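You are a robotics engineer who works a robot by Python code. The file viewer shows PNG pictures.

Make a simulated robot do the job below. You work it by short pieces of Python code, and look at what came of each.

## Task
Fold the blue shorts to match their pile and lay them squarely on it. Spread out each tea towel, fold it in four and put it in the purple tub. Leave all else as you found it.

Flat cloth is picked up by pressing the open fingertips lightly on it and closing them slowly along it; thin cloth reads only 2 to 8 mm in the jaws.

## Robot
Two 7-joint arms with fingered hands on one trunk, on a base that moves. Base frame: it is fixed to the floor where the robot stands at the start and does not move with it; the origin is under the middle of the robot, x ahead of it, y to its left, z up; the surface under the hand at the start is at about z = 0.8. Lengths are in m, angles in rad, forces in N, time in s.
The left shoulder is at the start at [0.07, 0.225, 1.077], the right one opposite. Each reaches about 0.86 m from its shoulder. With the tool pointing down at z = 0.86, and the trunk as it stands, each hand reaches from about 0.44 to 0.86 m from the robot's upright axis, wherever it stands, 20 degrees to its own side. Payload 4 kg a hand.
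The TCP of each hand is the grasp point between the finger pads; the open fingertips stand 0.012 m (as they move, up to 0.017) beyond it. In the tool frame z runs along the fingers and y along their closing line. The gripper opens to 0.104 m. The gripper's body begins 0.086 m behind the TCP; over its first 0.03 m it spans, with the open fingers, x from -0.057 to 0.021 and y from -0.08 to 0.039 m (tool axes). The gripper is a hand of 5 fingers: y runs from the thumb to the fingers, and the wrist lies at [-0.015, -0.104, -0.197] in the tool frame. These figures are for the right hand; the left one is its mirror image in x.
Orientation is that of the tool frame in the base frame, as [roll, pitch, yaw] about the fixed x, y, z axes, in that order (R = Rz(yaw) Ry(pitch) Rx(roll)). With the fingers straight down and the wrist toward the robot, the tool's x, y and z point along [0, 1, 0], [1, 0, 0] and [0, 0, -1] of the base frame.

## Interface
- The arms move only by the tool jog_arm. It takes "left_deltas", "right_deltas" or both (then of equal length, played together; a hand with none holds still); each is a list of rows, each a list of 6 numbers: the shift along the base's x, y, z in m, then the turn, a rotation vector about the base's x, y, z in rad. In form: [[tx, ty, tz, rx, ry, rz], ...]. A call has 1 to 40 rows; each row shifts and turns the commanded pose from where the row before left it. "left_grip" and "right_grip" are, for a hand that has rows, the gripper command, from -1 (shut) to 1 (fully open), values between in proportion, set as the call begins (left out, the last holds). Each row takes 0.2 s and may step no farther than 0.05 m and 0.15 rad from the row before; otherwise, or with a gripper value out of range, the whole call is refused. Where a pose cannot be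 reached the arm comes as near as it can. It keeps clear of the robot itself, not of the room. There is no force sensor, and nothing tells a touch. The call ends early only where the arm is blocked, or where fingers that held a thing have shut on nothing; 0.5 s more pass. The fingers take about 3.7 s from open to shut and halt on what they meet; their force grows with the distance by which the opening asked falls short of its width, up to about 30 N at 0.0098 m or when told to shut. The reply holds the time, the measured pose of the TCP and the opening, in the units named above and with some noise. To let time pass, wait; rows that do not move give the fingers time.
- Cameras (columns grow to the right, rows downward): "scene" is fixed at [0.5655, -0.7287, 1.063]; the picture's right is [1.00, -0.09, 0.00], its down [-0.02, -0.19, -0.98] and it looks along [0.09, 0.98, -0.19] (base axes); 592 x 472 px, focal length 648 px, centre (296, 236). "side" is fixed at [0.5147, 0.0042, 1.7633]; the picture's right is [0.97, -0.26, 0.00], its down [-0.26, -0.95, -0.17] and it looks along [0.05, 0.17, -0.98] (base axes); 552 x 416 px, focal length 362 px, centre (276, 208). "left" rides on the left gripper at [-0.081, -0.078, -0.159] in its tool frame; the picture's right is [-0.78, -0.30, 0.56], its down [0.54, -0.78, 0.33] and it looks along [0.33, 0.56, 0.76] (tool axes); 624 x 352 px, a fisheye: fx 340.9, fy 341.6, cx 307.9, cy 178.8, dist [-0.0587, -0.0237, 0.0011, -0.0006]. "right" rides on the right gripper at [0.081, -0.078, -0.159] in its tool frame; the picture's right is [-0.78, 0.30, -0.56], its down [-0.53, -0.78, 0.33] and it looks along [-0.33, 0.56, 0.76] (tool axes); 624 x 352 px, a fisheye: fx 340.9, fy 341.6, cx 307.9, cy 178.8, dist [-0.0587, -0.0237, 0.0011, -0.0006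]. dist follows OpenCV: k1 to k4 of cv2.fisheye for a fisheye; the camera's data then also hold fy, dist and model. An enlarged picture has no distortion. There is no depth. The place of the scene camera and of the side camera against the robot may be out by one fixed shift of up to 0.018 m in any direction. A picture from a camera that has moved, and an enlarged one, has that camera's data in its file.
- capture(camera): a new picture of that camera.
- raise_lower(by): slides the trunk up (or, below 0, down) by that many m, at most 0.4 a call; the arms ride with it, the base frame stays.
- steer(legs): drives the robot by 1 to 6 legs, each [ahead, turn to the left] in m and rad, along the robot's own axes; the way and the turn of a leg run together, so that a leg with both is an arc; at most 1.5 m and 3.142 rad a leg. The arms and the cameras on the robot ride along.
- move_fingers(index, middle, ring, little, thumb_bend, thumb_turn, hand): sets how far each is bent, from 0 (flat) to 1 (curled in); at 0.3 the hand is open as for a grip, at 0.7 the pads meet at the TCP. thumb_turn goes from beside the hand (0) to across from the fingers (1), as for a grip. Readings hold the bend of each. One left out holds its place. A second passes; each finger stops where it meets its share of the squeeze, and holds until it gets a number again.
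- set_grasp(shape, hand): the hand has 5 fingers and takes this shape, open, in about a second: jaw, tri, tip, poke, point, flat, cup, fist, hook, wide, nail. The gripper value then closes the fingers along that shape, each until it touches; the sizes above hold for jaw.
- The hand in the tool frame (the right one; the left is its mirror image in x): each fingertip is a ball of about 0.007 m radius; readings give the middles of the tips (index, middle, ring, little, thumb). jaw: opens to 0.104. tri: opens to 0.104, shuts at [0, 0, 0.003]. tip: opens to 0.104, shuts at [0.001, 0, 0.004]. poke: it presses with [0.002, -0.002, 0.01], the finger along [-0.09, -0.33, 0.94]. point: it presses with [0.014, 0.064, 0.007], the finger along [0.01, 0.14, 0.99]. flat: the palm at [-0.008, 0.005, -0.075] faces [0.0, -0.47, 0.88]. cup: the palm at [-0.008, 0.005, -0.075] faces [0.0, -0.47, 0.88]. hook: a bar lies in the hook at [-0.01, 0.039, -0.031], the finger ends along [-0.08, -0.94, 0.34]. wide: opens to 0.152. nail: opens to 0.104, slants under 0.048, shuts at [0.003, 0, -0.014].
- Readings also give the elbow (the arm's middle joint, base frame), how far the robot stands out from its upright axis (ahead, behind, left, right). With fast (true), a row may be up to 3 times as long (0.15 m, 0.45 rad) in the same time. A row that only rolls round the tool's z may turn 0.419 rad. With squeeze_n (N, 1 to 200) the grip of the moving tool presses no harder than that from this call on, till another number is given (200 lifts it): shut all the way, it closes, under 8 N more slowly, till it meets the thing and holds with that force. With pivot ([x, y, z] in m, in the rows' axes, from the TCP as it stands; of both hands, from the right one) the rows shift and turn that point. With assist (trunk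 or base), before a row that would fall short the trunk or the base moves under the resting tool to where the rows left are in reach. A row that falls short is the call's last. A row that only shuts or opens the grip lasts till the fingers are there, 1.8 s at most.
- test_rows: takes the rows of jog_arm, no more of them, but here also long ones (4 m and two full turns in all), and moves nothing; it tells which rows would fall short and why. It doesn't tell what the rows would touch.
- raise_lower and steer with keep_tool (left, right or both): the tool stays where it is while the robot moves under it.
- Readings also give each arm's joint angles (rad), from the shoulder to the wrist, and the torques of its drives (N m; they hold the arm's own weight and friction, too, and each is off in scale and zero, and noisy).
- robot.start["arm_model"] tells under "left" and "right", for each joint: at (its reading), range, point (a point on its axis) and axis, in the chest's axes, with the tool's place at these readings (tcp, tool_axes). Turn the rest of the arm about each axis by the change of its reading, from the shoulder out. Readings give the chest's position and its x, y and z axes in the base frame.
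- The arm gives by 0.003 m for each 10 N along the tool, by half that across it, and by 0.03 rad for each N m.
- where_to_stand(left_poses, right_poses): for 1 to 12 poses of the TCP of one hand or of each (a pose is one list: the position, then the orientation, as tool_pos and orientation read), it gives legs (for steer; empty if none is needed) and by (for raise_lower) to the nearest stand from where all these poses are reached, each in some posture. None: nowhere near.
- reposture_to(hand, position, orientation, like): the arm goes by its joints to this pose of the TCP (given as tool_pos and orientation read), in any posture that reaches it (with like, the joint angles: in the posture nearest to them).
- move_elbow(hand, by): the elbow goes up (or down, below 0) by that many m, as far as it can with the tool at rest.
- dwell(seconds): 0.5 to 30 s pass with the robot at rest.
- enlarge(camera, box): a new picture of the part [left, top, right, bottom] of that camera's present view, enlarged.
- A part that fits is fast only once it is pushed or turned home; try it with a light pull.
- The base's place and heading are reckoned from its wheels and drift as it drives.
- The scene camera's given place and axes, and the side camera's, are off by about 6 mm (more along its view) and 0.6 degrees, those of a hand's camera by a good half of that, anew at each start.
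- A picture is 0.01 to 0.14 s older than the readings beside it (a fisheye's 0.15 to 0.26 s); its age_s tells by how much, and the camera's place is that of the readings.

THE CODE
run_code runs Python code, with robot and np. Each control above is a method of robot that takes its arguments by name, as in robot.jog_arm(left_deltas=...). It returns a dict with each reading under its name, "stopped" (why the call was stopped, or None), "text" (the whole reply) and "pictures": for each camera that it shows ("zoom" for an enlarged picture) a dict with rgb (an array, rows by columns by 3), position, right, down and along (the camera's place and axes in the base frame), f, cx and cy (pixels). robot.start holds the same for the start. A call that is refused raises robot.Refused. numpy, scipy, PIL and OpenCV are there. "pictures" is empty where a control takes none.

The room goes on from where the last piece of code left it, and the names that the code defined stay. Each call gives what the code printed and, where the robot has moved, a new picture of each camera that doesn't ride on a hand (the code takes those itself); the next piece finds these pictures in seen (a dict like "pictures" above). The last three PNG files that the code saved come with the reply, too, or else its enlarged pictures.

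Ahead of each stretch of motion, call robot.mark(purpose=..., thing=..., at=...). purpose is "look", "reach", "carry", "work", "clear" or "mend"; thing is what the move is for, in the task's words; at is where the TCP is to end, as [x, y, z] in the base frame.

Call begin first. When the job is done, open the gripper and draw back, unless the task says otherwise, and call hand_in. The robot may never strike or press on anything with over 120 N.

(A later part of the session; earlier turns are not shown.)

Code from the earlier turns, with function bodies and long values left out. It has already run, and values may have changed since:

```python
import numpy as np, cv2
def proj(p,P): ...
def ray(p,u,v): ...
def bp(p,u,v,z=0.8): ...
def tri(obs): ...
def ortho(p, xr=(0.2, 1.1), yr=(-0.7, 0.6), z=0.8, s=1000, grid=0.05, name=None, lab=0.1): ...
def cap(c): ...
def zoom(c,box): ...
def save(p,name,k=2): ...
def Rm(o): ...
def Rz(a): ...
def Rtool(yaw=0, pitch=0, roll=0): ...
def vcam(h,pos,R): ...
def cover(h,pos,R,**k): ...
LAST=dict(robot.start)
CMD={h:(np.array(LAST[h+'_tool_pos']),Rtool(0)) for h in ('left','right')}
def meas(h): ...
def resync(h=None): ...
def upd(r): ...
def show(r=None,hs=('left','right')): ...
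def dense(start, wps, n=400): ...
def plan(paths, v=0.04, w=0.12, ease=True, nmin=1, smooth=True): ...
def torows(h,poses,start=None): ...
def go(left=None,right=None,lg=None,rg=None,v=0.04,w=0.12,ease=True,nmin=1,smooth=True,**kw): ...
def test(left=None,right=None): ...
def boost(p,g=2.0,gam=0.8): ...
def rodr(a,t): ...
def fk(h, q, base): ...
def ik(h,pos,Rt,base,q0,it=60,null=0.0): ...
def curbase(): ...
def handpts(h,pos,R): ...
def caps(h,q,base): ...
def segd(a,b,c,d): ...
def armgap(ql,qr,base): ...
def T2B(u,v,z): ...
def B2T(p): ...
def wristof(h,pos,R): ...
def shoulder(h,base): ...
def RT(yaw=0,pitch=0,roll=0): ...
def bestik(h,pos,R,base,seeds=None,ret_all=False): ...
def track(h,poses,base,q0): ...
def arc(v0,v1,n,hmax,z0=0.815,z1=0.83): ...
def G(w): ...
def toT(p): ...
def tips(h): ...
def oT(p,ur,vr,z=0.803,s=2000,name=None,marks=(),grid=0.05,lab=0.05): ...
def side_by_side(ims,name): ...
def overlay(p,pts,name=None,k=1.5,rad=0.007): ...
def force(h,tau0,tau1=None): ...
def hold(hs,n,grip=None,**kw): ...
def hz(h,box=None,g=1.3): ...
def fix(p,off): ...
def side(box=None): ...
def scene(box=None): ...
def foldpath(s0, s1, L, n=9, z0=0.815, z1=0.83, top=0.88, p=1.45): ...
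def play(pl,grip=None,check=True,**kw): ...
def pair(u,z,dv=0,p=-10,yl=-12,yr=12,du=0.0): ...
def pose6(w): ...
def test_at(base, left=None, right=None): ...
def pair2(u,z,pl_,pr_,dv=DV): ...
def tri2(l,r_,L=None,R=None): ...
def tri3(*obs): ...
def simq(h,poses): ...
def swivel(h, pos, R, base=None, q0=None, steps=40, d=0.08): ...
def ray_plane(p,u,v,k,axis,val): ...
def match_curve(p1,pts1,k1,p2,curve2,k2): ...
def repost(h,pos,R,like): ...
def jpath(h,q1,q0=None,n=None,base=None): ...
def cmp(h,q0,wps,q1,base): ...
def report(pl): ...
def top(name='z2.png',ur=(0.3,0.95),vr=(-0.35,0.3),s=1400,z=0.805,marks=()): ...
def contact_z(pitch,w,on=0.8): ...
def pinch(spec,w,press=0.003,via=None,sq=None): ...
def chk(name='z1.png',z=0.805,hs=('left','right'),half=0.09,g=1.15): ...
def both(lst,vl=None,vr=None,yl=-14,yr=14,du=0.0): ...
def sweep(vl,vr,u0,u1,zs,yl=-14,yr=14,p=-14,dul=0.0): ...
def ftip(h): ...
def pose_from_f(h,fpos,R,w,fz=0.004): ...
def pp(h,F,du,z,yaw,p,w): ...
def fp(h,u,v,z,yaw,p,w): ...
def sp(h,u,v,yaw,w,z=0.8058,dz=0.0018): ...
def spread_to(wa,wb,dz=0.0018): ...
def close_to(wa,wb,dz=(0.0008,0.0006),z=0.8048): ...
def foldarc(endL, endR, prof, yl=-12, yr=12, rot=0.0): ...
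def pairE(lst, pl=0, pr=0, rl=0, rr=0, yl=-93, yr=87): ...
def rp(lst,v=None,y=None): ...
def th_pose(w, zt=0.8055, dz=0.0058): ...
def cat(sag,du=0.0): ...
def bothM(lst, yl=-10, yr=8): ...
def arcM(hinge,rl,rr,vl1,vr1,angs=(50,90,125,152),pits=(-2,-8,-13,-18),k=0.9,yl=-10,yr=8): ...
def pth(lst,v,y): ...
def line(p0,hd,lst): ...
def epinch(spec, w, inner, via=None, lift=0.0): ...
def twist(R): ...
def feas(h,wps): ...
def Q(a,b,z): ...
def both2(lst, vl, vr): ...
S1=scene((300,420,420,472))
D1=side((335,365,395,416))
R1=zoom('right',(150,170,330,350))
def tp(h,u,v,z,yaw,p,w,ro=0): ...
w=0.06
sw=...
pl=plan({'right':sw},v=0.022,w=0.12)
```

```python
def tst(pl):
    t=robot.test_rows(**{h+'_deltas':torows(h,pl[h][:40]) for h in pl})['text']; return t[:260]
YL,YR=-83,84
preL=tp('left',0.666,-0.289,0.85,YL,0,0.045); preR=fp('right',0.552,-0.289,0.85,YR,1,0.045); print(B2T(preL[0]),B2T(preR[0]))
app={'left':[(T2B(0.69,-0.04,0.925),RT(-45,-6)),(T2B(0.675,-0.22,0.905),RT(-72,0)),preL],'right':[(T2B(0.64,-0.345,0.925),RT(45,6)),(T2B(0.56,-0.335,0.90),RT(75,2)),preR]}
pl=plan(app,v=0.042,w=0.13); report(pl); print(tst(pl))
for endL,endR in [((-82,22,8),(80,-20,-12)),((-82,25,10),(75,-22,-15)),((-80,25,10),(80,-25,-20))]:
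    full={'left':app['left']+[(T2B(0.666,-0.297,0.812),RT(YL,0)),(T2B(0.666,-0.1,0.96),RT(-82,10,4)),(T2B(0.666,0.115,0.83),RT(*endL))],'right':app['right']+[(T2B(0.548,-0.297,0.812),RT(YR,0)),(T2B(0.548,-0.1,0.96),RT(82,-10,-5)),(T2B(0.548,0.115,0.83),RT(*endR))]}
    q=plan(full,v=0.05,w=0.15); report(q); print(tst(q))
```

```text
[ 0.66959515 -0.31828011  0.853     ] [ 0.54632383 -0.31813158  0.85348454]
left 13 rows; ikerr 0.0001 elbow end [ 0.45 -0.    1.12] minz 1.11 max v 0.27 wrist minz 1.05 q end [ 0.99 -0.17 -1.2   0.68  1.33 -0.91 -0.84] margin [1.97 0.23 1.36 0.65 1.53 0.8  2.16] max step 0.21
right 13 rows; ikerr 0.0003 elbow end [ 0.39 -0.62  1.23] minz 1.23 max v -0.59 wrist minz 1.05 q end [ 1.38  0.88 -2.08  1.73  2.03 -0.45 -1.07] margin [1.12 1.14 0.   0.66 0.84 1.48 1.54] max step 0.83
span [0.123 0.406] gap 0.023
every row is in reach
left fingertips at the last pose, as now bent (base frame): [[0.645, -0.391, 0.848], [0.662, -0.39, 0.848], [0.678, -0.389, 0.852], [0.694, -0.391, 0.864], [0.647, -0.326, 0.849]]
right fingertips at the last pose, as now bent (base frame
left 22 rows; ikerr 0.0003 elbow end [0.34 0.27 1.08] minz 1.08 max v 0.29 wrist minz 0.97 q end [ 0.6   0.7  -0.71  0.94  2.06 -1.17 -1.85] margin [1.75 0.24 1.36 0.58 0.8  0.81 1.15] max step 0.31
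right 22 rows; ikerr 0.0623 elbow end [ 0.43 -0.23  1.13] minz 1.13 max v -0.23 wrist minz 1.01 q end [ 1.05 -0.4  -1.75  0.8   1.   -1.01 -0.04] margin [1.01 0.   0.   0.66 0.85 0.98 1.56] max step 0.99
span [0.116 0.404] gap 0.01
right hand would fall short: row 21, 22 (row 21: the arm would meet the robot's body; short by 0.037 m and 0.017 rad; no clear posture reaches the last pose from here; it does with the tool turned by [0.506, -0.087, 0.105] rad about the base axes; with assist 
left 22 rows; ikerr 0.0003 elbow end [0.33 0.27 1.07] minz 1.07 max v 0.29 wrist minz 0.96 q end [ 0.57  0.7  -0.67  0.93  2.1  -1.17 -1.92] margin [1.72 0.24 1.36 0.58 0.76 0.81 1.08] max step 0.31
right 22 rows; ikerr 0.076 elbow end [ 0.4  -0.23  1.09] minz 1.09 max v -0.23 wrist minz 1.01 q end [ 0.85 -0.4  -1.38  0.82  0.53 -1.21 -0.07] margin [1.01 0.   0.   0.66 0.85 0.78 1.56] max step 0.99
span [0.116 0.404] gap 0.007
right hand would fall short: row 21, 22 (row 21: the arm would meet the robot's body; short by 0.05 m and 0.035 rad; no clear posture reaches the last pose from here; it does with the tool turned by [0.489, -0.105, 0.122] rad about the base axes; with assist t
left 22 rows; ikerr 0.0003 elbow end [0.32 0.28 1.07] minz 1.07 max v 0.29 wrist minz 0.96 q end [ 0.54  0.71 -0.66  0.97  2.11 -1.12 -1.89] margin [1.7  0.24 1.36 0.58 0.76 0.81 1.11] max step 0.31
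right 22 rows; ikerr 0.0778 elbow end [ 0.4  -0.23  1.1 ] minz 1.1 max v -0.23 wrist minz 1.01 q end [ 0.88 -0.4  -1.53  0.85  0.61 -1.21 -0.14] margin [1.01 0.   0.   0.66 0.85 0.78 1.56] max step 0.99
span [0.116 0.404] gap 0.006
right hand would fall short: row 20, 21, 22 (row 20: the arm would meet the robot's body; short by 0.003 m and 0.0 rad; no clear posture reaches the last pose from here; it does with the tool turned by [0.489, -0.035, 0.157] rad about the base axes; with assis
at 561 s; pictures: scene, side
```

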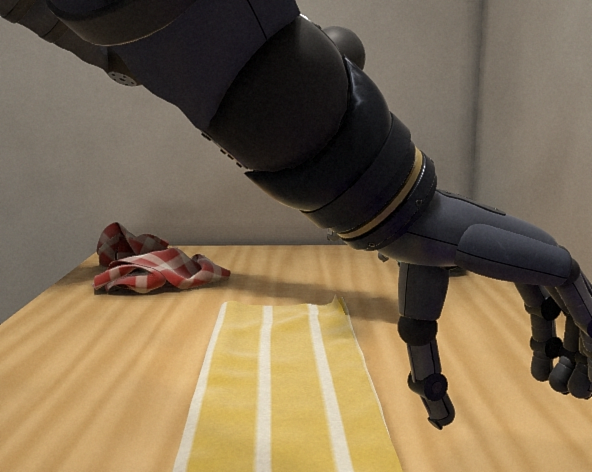

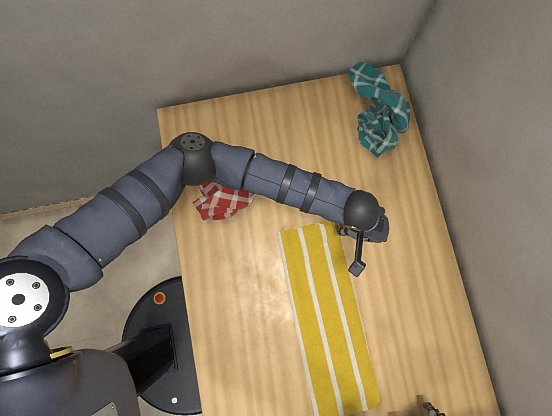

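```python
def pair(lst,uL,uR):
    # (v,z, left orientation, right orientation)
    return {'left':[(T2B(uL,v,z),RT(*a)) for v,z,a,b in lst],'right':[(T2B(uR,v,z),RT(*b)) for v,z,a,b in lst]}
for e in [(84,-20,-5),(88,-15,0),(88,-22,0)]:
    P=pair([(-0.297,0.812,(YL,0),(YR,0)),(-0.317,0.96,(-84,-5),(85,5)),(-0.14,0.97,(-85,8),(86,-5)),(0.035,0.83,(-85,24,5),e)],0.668,0.546)
    full={h:app[h]+P[h] for h in P}
    q=plan(full,v=0.05,w=0.15); report(q); print(tst(q))
```

```text
left 23 rows; ikerr 0.0002 elbow end [0.36 0.24 1.07] minz 1.07 max v 0.27 wrist minz 0.97 q end [ 0.63  0.58 -0.74  0.96  1.99 -1.16 -1.76] margin [1.78 0.24 1.34 0.58 0.87 0.81 1.24] max step 0.29
right 23 rows; ikerr 0.0003 elbow end [ 0.47 -0.24  1.23] minz 1.21 max v -0.24 wrist minz 1.01 q end [ 1.42 -0.39 -2.27  1.01  1.74 -0.66 -0.09] margin [1.12 0.02 0.   0.58 0.79 1.35 1.56] max step 1.01
span [0.122 0.404] gap 0.015
every row is in reach
left fingertips at the last pose, as now bent (base frame): [[0.664, -0.037, 0.838], [0.681, -0.036, 0.839], [0.696, -0.033, 0.844], [0.711, -0.03, 0.858], [0.668, 0.023, 0.813]]
right fingertips at the last pose, as now bent (base frame)
left 23 rows; ikerr 0.0002 elbow end [0.36 0.24 1.07] minz 1.07 max v 0.27 wrist minz 0.97 q end [ 0.63  0.58 -0.74  0.96  1.99 -1.16 -1.76] margin [1.78 0.24 1.34 0.58 0.87 0.81 1.24] max step 0.29
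right 23 rows; ikerr 0.0003 elbow end [ 0.48 -0.27  1.21] minz 1.21 max v -0.27 wrist minz 1.01 q end [ 1.36 -0.3  -2.17  1.01  1.82 -0.64 -0.29] margin [1.12 0.1  0.   0.58 0.79 1.37 1.56] max step 1.01
span [0.122 0.404] gap 0.011
every row is in reach
left fingertips at the last pose, as now bent (base frame): [[0.664, -0.037, 0.838], [0.681, -0.036, 0.839], [0.696, -0.033, 0.844], [0.711, -0.03, 0.858], [0.668, 0.023, 0.813]]
right fingertips at the last pose, as now bent (base frame)
left 23 rows; ikerr 0.0002 elbow end [0.36 0.24 1.07] minz 1.07 max v 0.27 wrist minz 0.97 q end [ 0.63  0.58 -0.74  0.96  1.99 -1.16 -1.76] margin [1.78 0.24 1.34 0.58 0.87 0.81 1.24] max step 0.29
right 23 rows; ikerr 0.0003 elbow end [ 0.46 -0.24  1.21] minz 1.21 max v -0.24 wrist minz 1.01 q end [ 1.35 -0.39 -2.2   0.88  1.86 -0.78 -0.31] margin [1.12 0.01 0.   0.58 0.79 1.23 1.56] max step 1.01
span [0.122 0.404] gap 0.009
every row is in reach
left fingertips at the last pose, as now bent (base frame): [[0.664, -0.037, 0.838], [0.681, -0.036, 0.839], [0.696, -0.033, 0.844], [0.711, -0.03, 0.858], [0.668, 0.023, 0.813]]
right fingertips at the last pose, as now bent (base frame)
at 561 s; pictures: scene, side
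```

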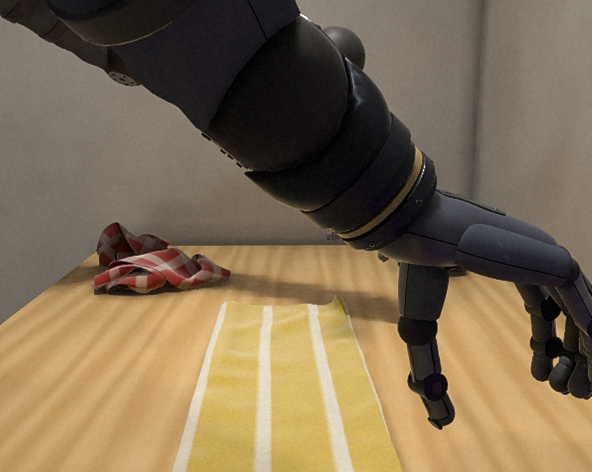

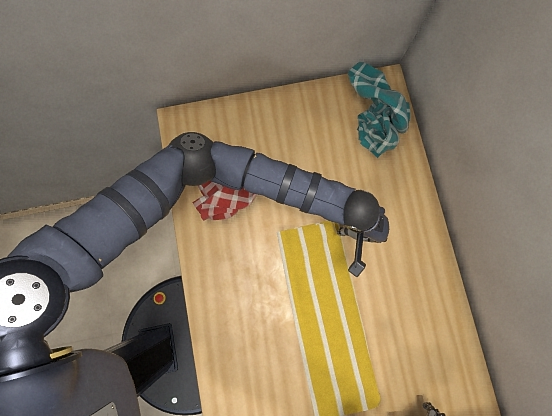

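```python
app={'left':[(T2B(0.69,-0.04,0.925),RT(-45,-6)),(T2B(0.678,-0.21,0.905),RT(-72,0)),preL],'right':[(T2B(0.63,-0.335,0.915),RT(40,-12)),(T2B(0.555,-0.33,0.895),RT(72,-8)),preR]}
pl=plan(app,v=0.042,w=0.13); report(pl)
robot.mark(purpose='reach',thing='yellow tea towel, right end',at=[float(x) for x in T2B(0.668,-0.30,0.812)])
play(pl,{'right':G(0.045),'left':G(0.045)}); show()
for h in ('left','right'): print(h,[B2T(t).round(4) for t in tips(h)[[0,1,2,4]]])
chk('z1.png',half=0.08,z=0.804); side_by_side([hz('left',(240,130,460,350),1.15),hz('right',(164,130,384,350),1.15)],'z2.png')
```

```text
left 13 rows; ikerr 0.0003 elbow end [ 0.45 -0.    1.12] minz 1.11 max v 0.27 wrist minz 1.05 q end [ 0.99 -0.17 -1.2   0.68  1.33 -0.91 -0.84] margin [1.97 0.23 1.36 0.65 1.53 0.8  2.16] max step 0.21
right 13 rows; ikerr 0.0003 elbow end [ 0.4  -0.62  1.24] minz 1.24 max v -0.55 wrist minz 1.05 q end [ 1.41  0.86 -2.13  1.73  2.07 -0.43 -1.1 ] margin [1.08 0.96 0.   0.63 0.79 1.46 1.57] max step 0.38
span [0.123 0.405] gap 0.023
t 564.5 stopped: None base [0.0964, -0.1605, -0.067] chest z 1.2851
  left [ 0.6496 -0.3578  0.8523] err [ 0.7  0.8 -0.7] 0.3deg w 0.0456 q [1.037, -0.157, -1.318, 0.674, 1.461, -0.867, -0.838] elb [0.456, -0.029, 1.125]
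  right [ 0.5248 -0.3496  0.8526] err [-1.1  1.3 -0.9] 0.4deg w 0.0442 q [1.306, 0.897, -1.979, 1.738, 1.918, -0.499, -1.0] elb [0.346, -0.649, 1.22]
left [array([ 0.6681, -0.3472,  0.8481]), array([ 0.6856, -0.3459,  0.849 ]), array([ 0.7008, -0.3438,  0.8521]), array([ 0.6665, -0.2865,  0.8491])]
right [array([ 0.5432, -0.2869,  0.8488]), array([ 0.5595, -0.2881,  0.8492]), array([ 0.5753, -0.2905,  0.8519]), array([ 0.542 , -0.3486,  0.8494])]
at 564 s; pictures: scene, side, z1.png, z2.png
```

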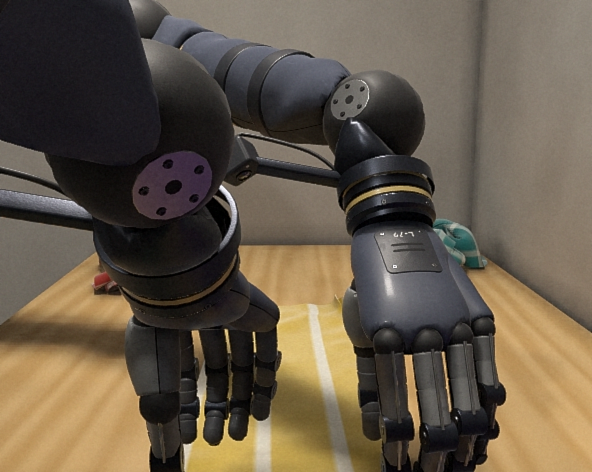

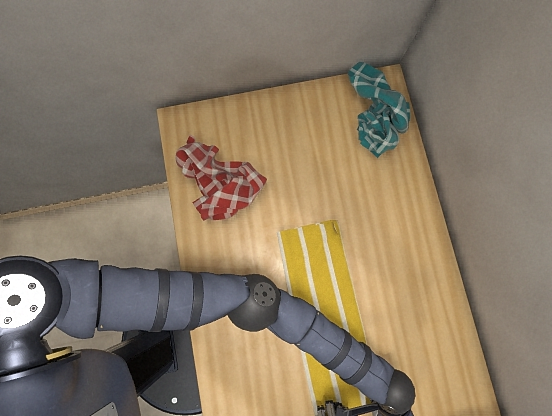

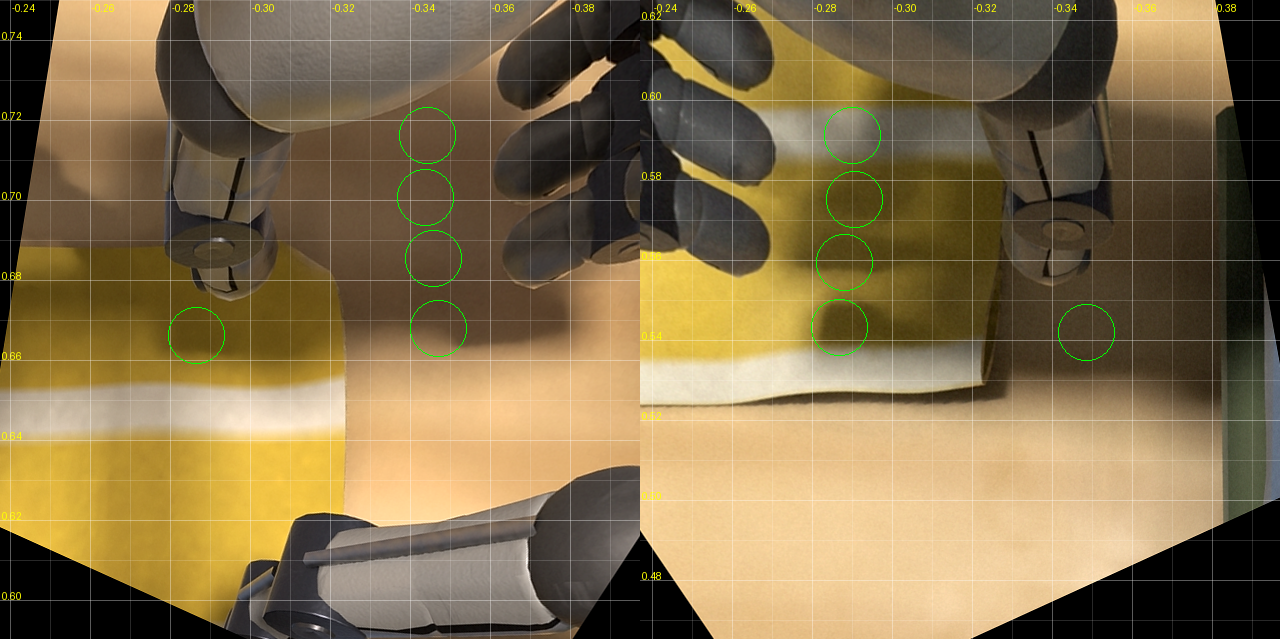

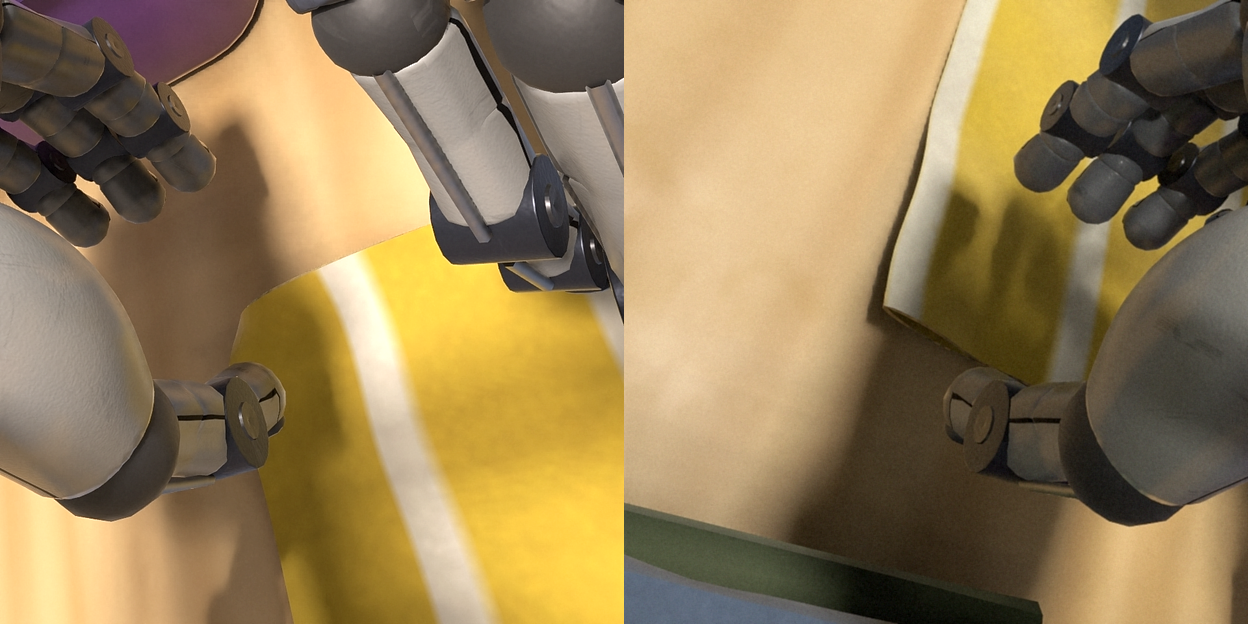

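```python
epinch({'left':(0.6615,-0.2825,0.8115,-85,-1.5),'right':(0.553,-0.286,0.8115,86,2.2)},0.045,{'left':'t','right':'f'})
side_by_side([hz('left',(260,170,410,320),1.2),hz('right',(214,170,364,320),1.3)],'z1.png')
```

```text
left give 0.6 2.0 thumb y -0.0137 index y 0.0104 middle y 0.0048 w 0.0
right give 2.1 2.7 thumb y -0.0139 index y 0.0029 middle y 0.0038 w 0.0
at 568 s; pictures: scene, side, z1.png
```

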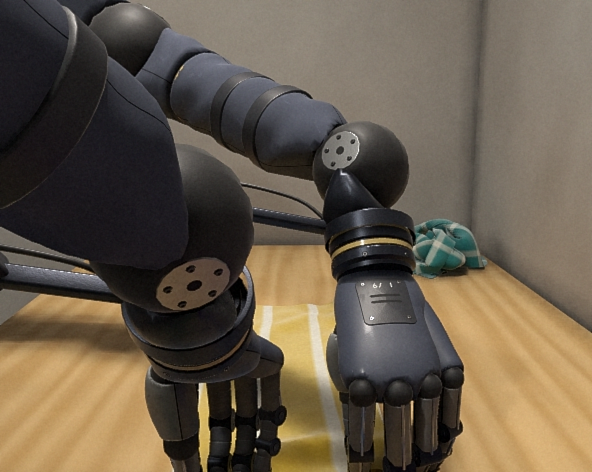

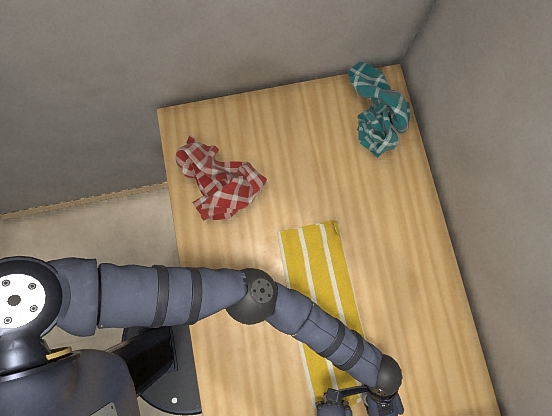

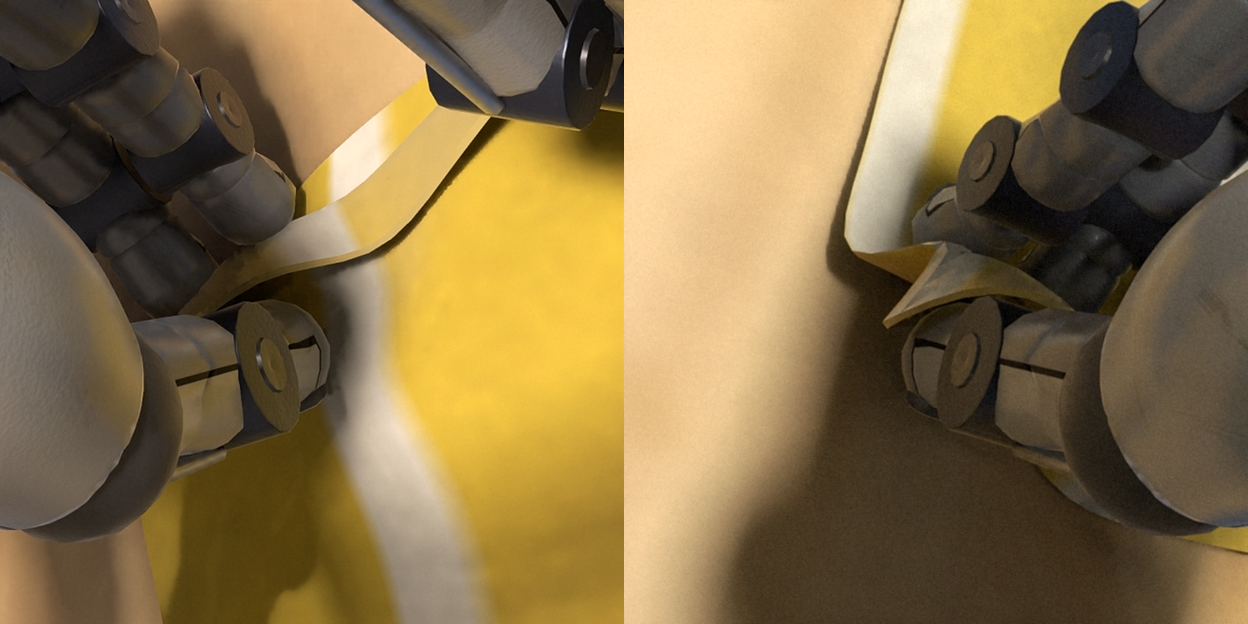

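```python
cL=B2T(CMD['left'][0]); cR=B2T(CMD['right'][0]); print(cL,cR)
robot.mark(purpose='work',thing='yellow tea towel, second fold',at=[float(x) for x in T2B(0.665,0.035,0.83)])
go(left=[(T2B(cL[0],cL[1],0.82),RT(-85,-1.5)),(T2B(cL[0]+0.002,cL[1]-0.004,0.855),RT(-85,-3))],right=[(T2B(cR[0],cR[1],0.82),RT(86,2.2)),(T2B(cR[0]-0.002,cR[1]-0.004,0.855),RT(86,3))],v=0.012)
print(LAST['left_fingertips'],LAST['right_fingertips'])
side_by_side([hz('left',(240,130,460,350),1.2),hz('right',(164,130,384,350),1.3)],'z1.png'); overlay(boost(scene((130,330,480,472)),1.4,0.85),[],'z2.png',k=2)
```

```text
[ 0.66228413 -0.29146268  0.8115    ] [ 0.54977899 -0.29479009  0.8115    ]
[[-0.003, 0.0035, 0.0036], [0.0126, 0.001, 0.0042], [0.0263, -0.0008, -0.0002], [0.0429, 0.0019, -0.0114], [-0.0035, -0.0078, 0.0032]] [[0.0063, 0.0029, 0.0041], [-0.0112, 0.0017, 0.0047], [-0.0282, 0.0001, 0.0016], [-0.0434, 0.001, -0.0115], [-0.0009, -0.0116, 0.0037]]
at 570 s; pictures: scene, side, z1.png, z2.png
```

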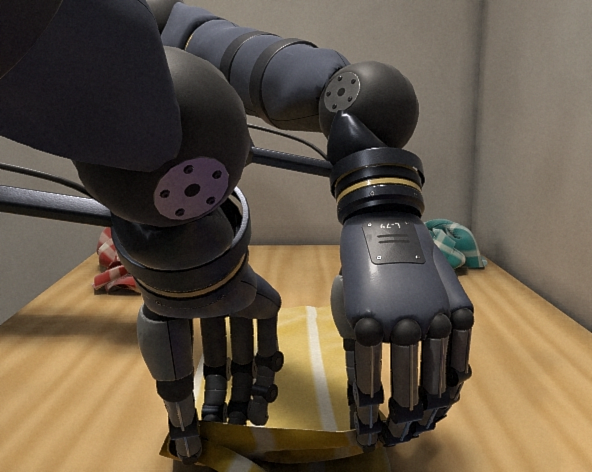

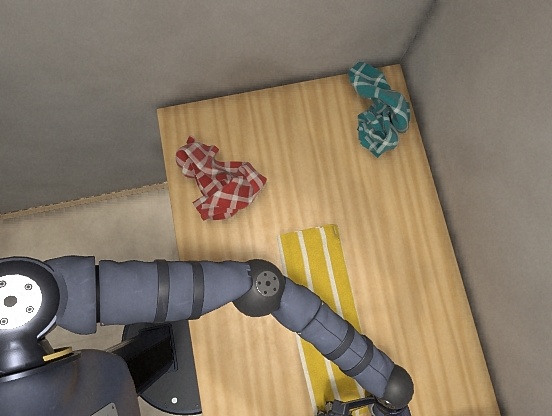

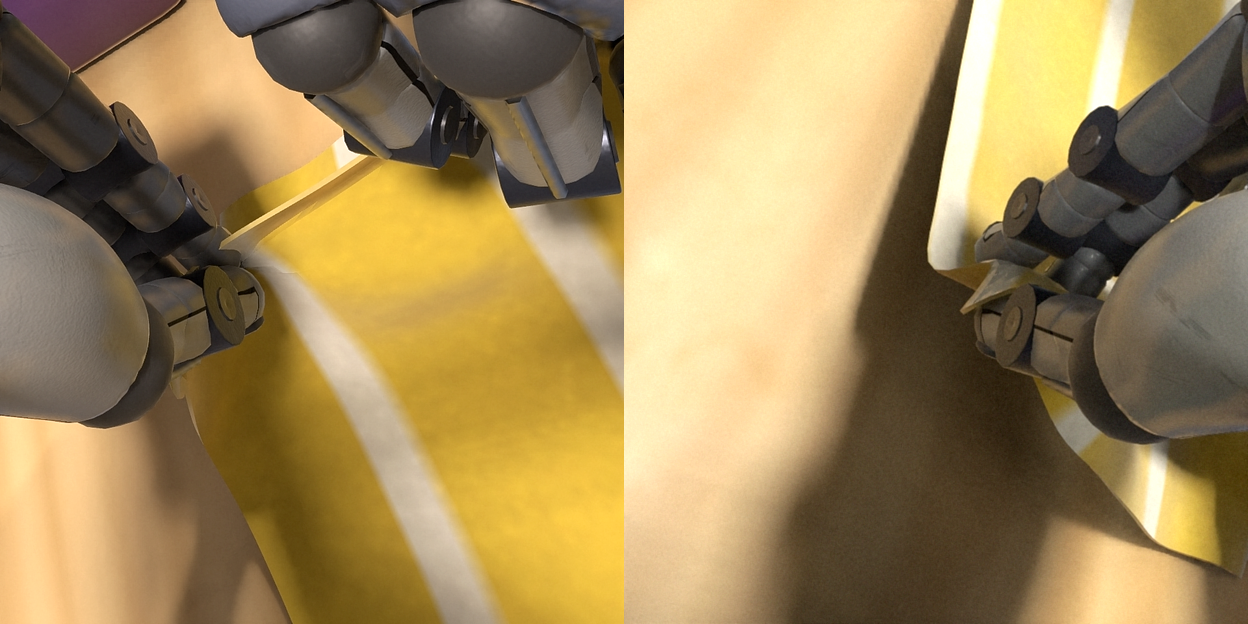

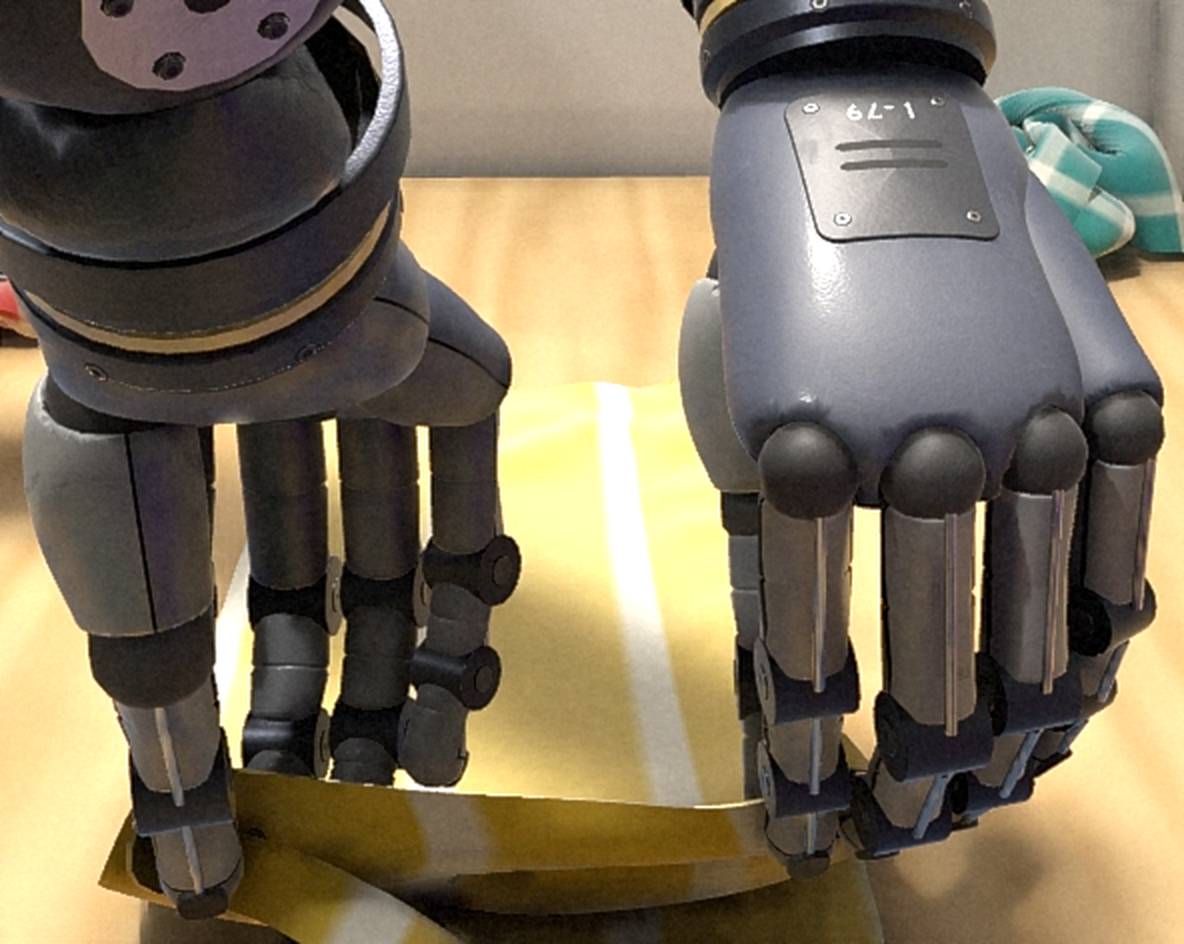

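```python
robot.mark(purpose='mend',thing='yellow tea towel, far corner',at=[float(x) for x in T2B(0.66,-0.296,0.812)])
go(left=[(T2B(0.661,-0.294,0.818),RT(-86,-3))],right=[(T2B(cR[0],cR[1]-0.003,0.817),RT(86,2.2))],v=0.014)
go(left=[(T2B(0.658,-0.296,0.819),RT(-88,-3))],lg=G(0.032),nmin=6,ease=False)
print(LAST['left_gripper_width'],[B2T(t).round(4) for t in tips('left')[[0,1,2,4]]])
chk('z1.png',hs=('left',),half=0.06,z=0.803); side_by_side([hz('left',(250,150,430,330),1.2),hz('right',(164,200,316,352),1.3)],'z2.png')
```

```text
0.033 [array([ 0.6522, -0.3188,  0.8142]), array([ 0.6692, -0.3198,  0.8137]), array([ 0.6858, -0.319 ,  0.817 ]), array([ 0.657 , -0.273 ,  0.8169])]
at 572 s; pictures: scene, side, z1.png, z2.png
```

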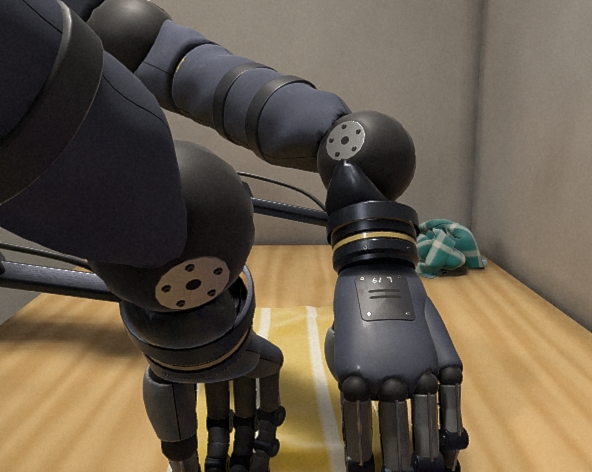

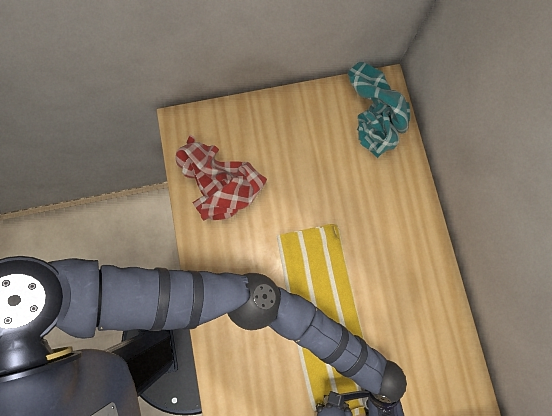

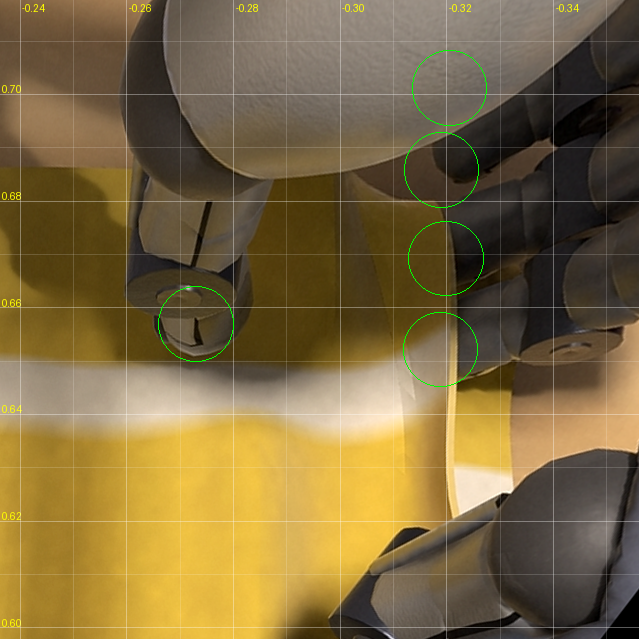

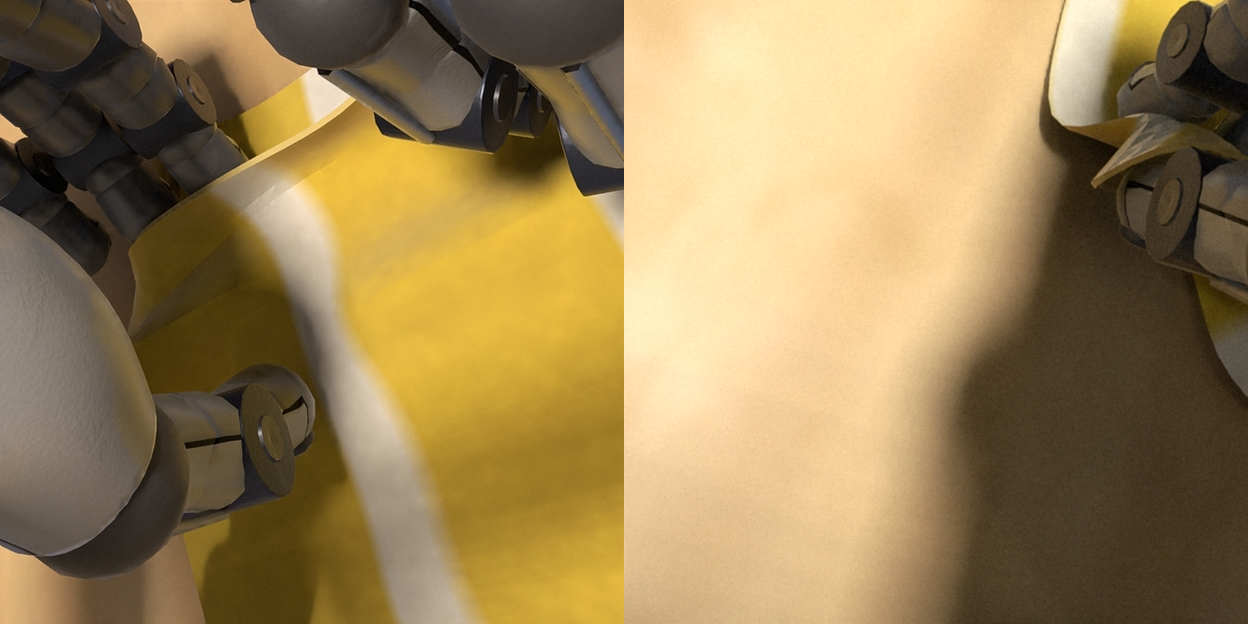

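```python
R=RT(-89,-2); a=T2B(0.6525,-0.3015,0.8095); d=R[:,1].copy(); d[2]=0
go(left=[(a+[0,0,0.007],R),(a,R)],v=0.008); print('give',meas('left')[0][2]-0.8095,[B2T(t).round(4) for t in tips('left')[[0,1,4]]])
play(plan({'left':[(a-0.011*d,R)]},nmin=6,ease=False),{'left':-1},check=False); print('give',meas('left')[0][2]-0.8095,LAST['left_fingertips'])
side_by_side([hz('left',(250,150,430,330),1.2),hz('right',(164,200,316,352),1.3)],'z2.png')
```

```text
give 0.0033999999999999586 [array([ 0.6467, -0.3237,  0.8079]), array([ 0.6647, -0.3249,  0.8077]), array([ 0.6522, -0.2789,  0.8104])]
give 0.0039000000000000146 [[-0.0058, 0.0076, 0.0051], [0.0114, 0.0058, 0.0056], [0.0284, 0.0, 0.0013], [0.0432, 0.0017, -0.0123], [0.0001, -0.0116, 0.0048]]
at 576 s; pictures: scene, side, z2.png
```

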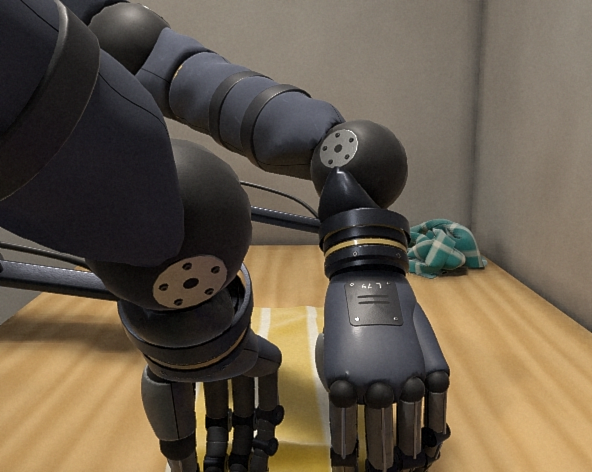

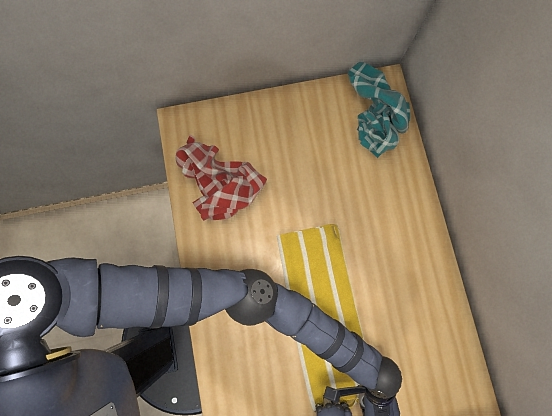

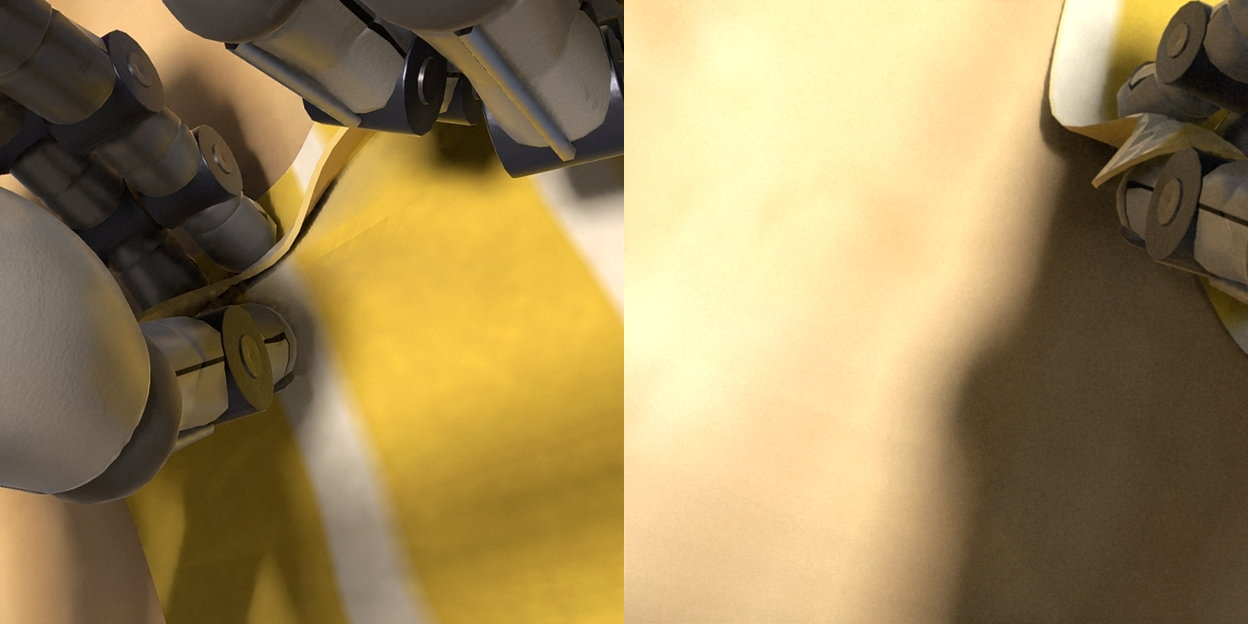

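```python
cL=B2T(CMD['left'][0]); cR=B2T(CMD['right'][0]); print(cL,cR)
robot.mark(purpose='work',thing='yellow tea towel, second fold',at=[float(x) for x in T2B(0.665,0.035,0.83)])
go(left=[(T2B(cL[0],cL[1],0.82),RT(-89,-2)),(T2B(cL[0]+0.004,cL[1]-0.004,0.86),RT(-87,-3))],right=[(T2B(cR[0],cR[1],0.822),RT(86,2.2)),(T2B(cR[0]-0.002,cR[1]-0.004,0.86),RT(86,3))],v=0.012)
print(LAST['left_fingertips'],LAST['right_fingertips'])
side_by_side([hz('left',(240,130,460,350),1.2),hz('right',(164,130,384,350),1.3)],'z1.png'); overlay(boost(scene((130,330,480,472)),1.4,0.85),[],'z2.png',k=2)
```

```text
[ 0.65230814 -0.29050838  0.8095    ] [ 0.54977899 -0.29779009  0.817     ]
[[-0.005, 0.0065, 0.0053], [0.0096, 0.0054, 0.0049], [0.0284, 0.0, 0.0013], [0.0432, 0.0017, -0.0123], [-0.0016, -0.0099, 0.0034]] [[0.0063, 0.0029, 0.0041], [-0.0107, 0.002, 0.0047], [-0.0281, -0.0008, 0.0], [-0.0434, 0.001, -0.0115], [-0.0009, -0.0116, 0.0037]]
at 578 s; pictures: scene, side, z1.png, z2.png
```

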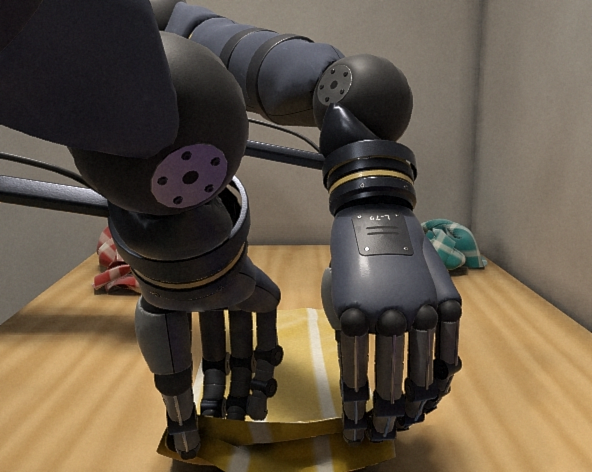

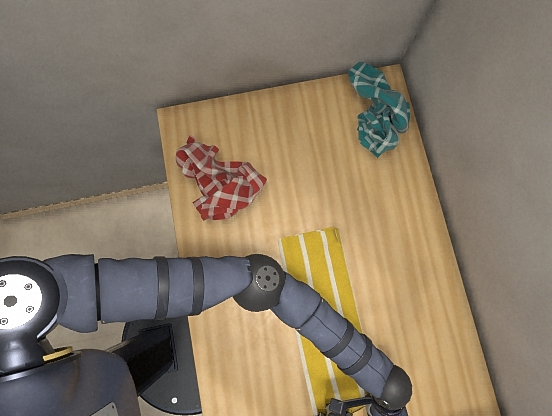

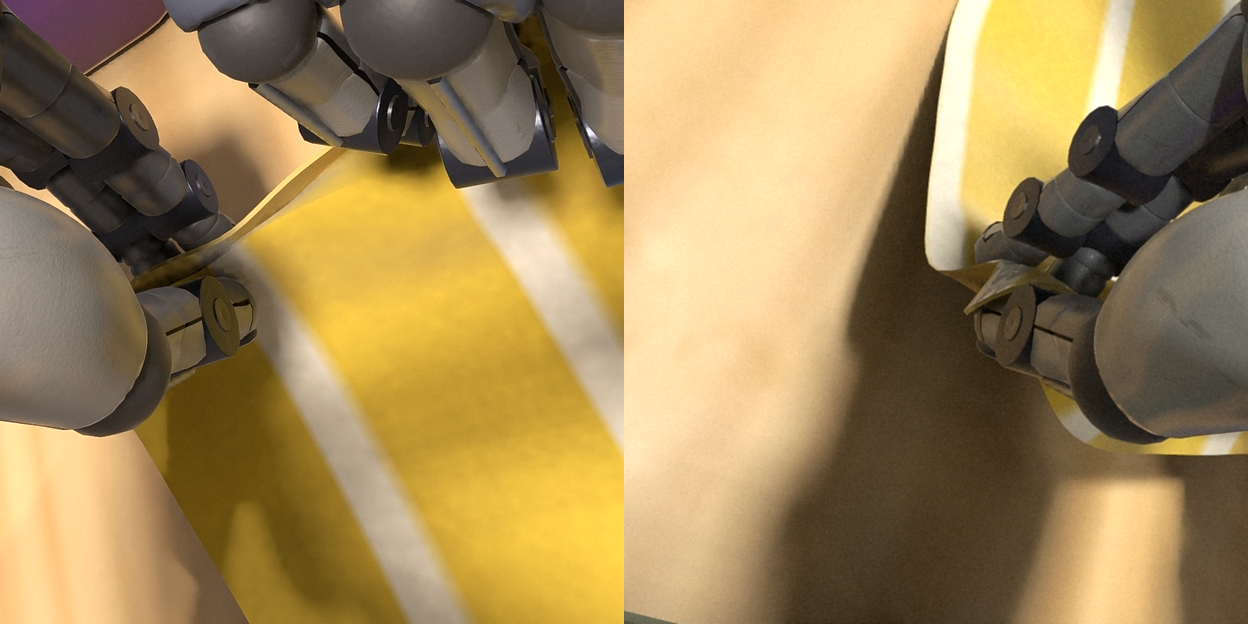

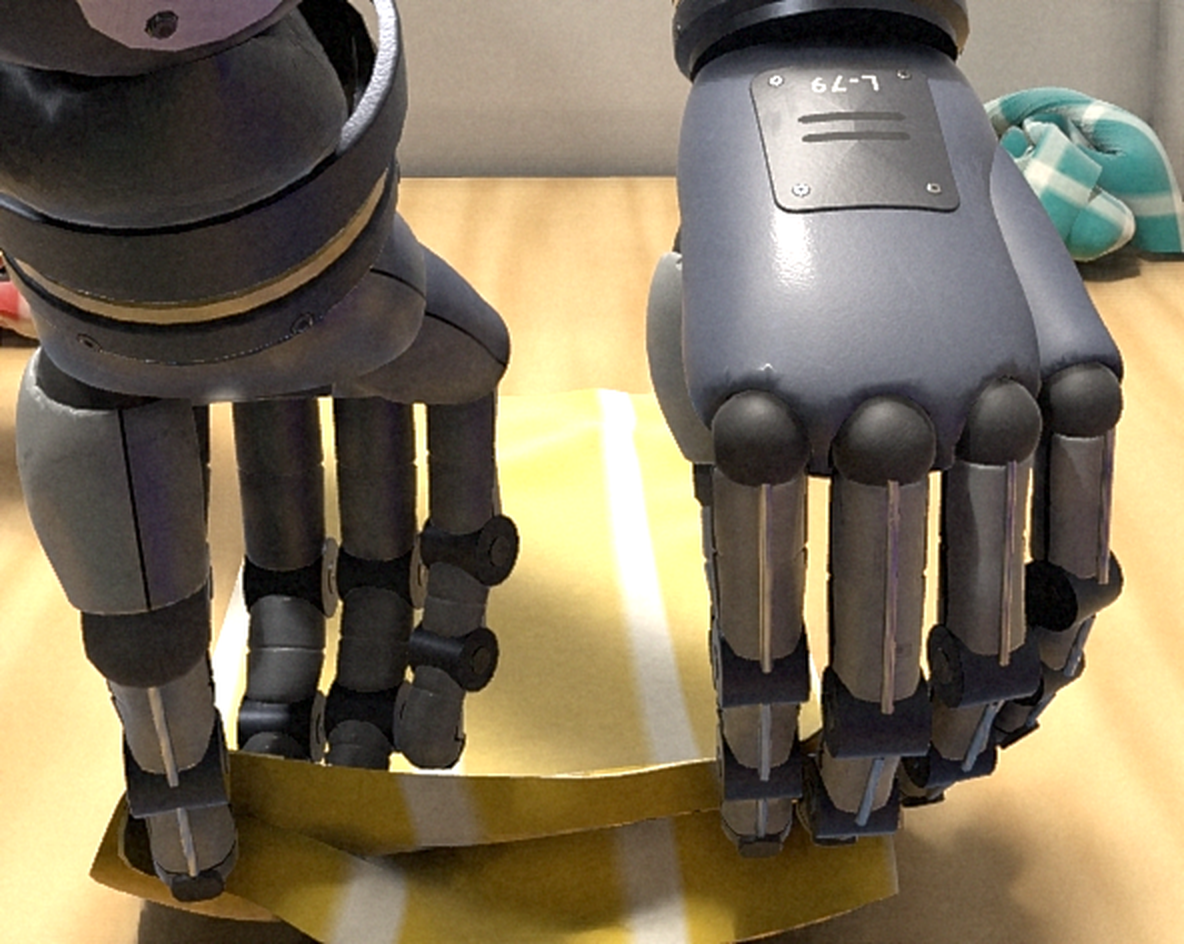

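```python
uL,uR=0.659,0.547
go(left=[(T2B(uL,-0.305,0.91),RT(-86,-6)),(T2B(uL,-0.313,0.96),RT(-86,-6))],right=[(T2B(uR,-0.31,0.91),RT(86,6)),(T2B(uR,-0.318,0.96),RT(86,6))],v=0.02)
print(LAST['left_fingertips'],LAST['right_fingertips'])
top('z2.png',ur=(0.45,0.8),vr=(-0.38,0.2),s=1800); overlay(boost(scene((150,200,450,440)),1.3,0.85),[],'z1.png',k=1.6)
```

```text
[[-0.005, 0.0065, 0.0053], [0.0096, 0.0054, 0.0049], [0.0284, 0.0, 0.0013], [0.0432, 0.0017, -0.0123], [-0.0016, -0.0099, 0.0034]] [[0.0063, 0.0029, 0.0041], [-0.0112, 0.0023, 0.0048], [-0.0281, -0.0008, 0.0], [-0.0434, 0.001, -0.0115], [-0.0009, -0.0116, 0.0037]]
at 579 s; pictures: scene, side, z2.png, z1.png
```

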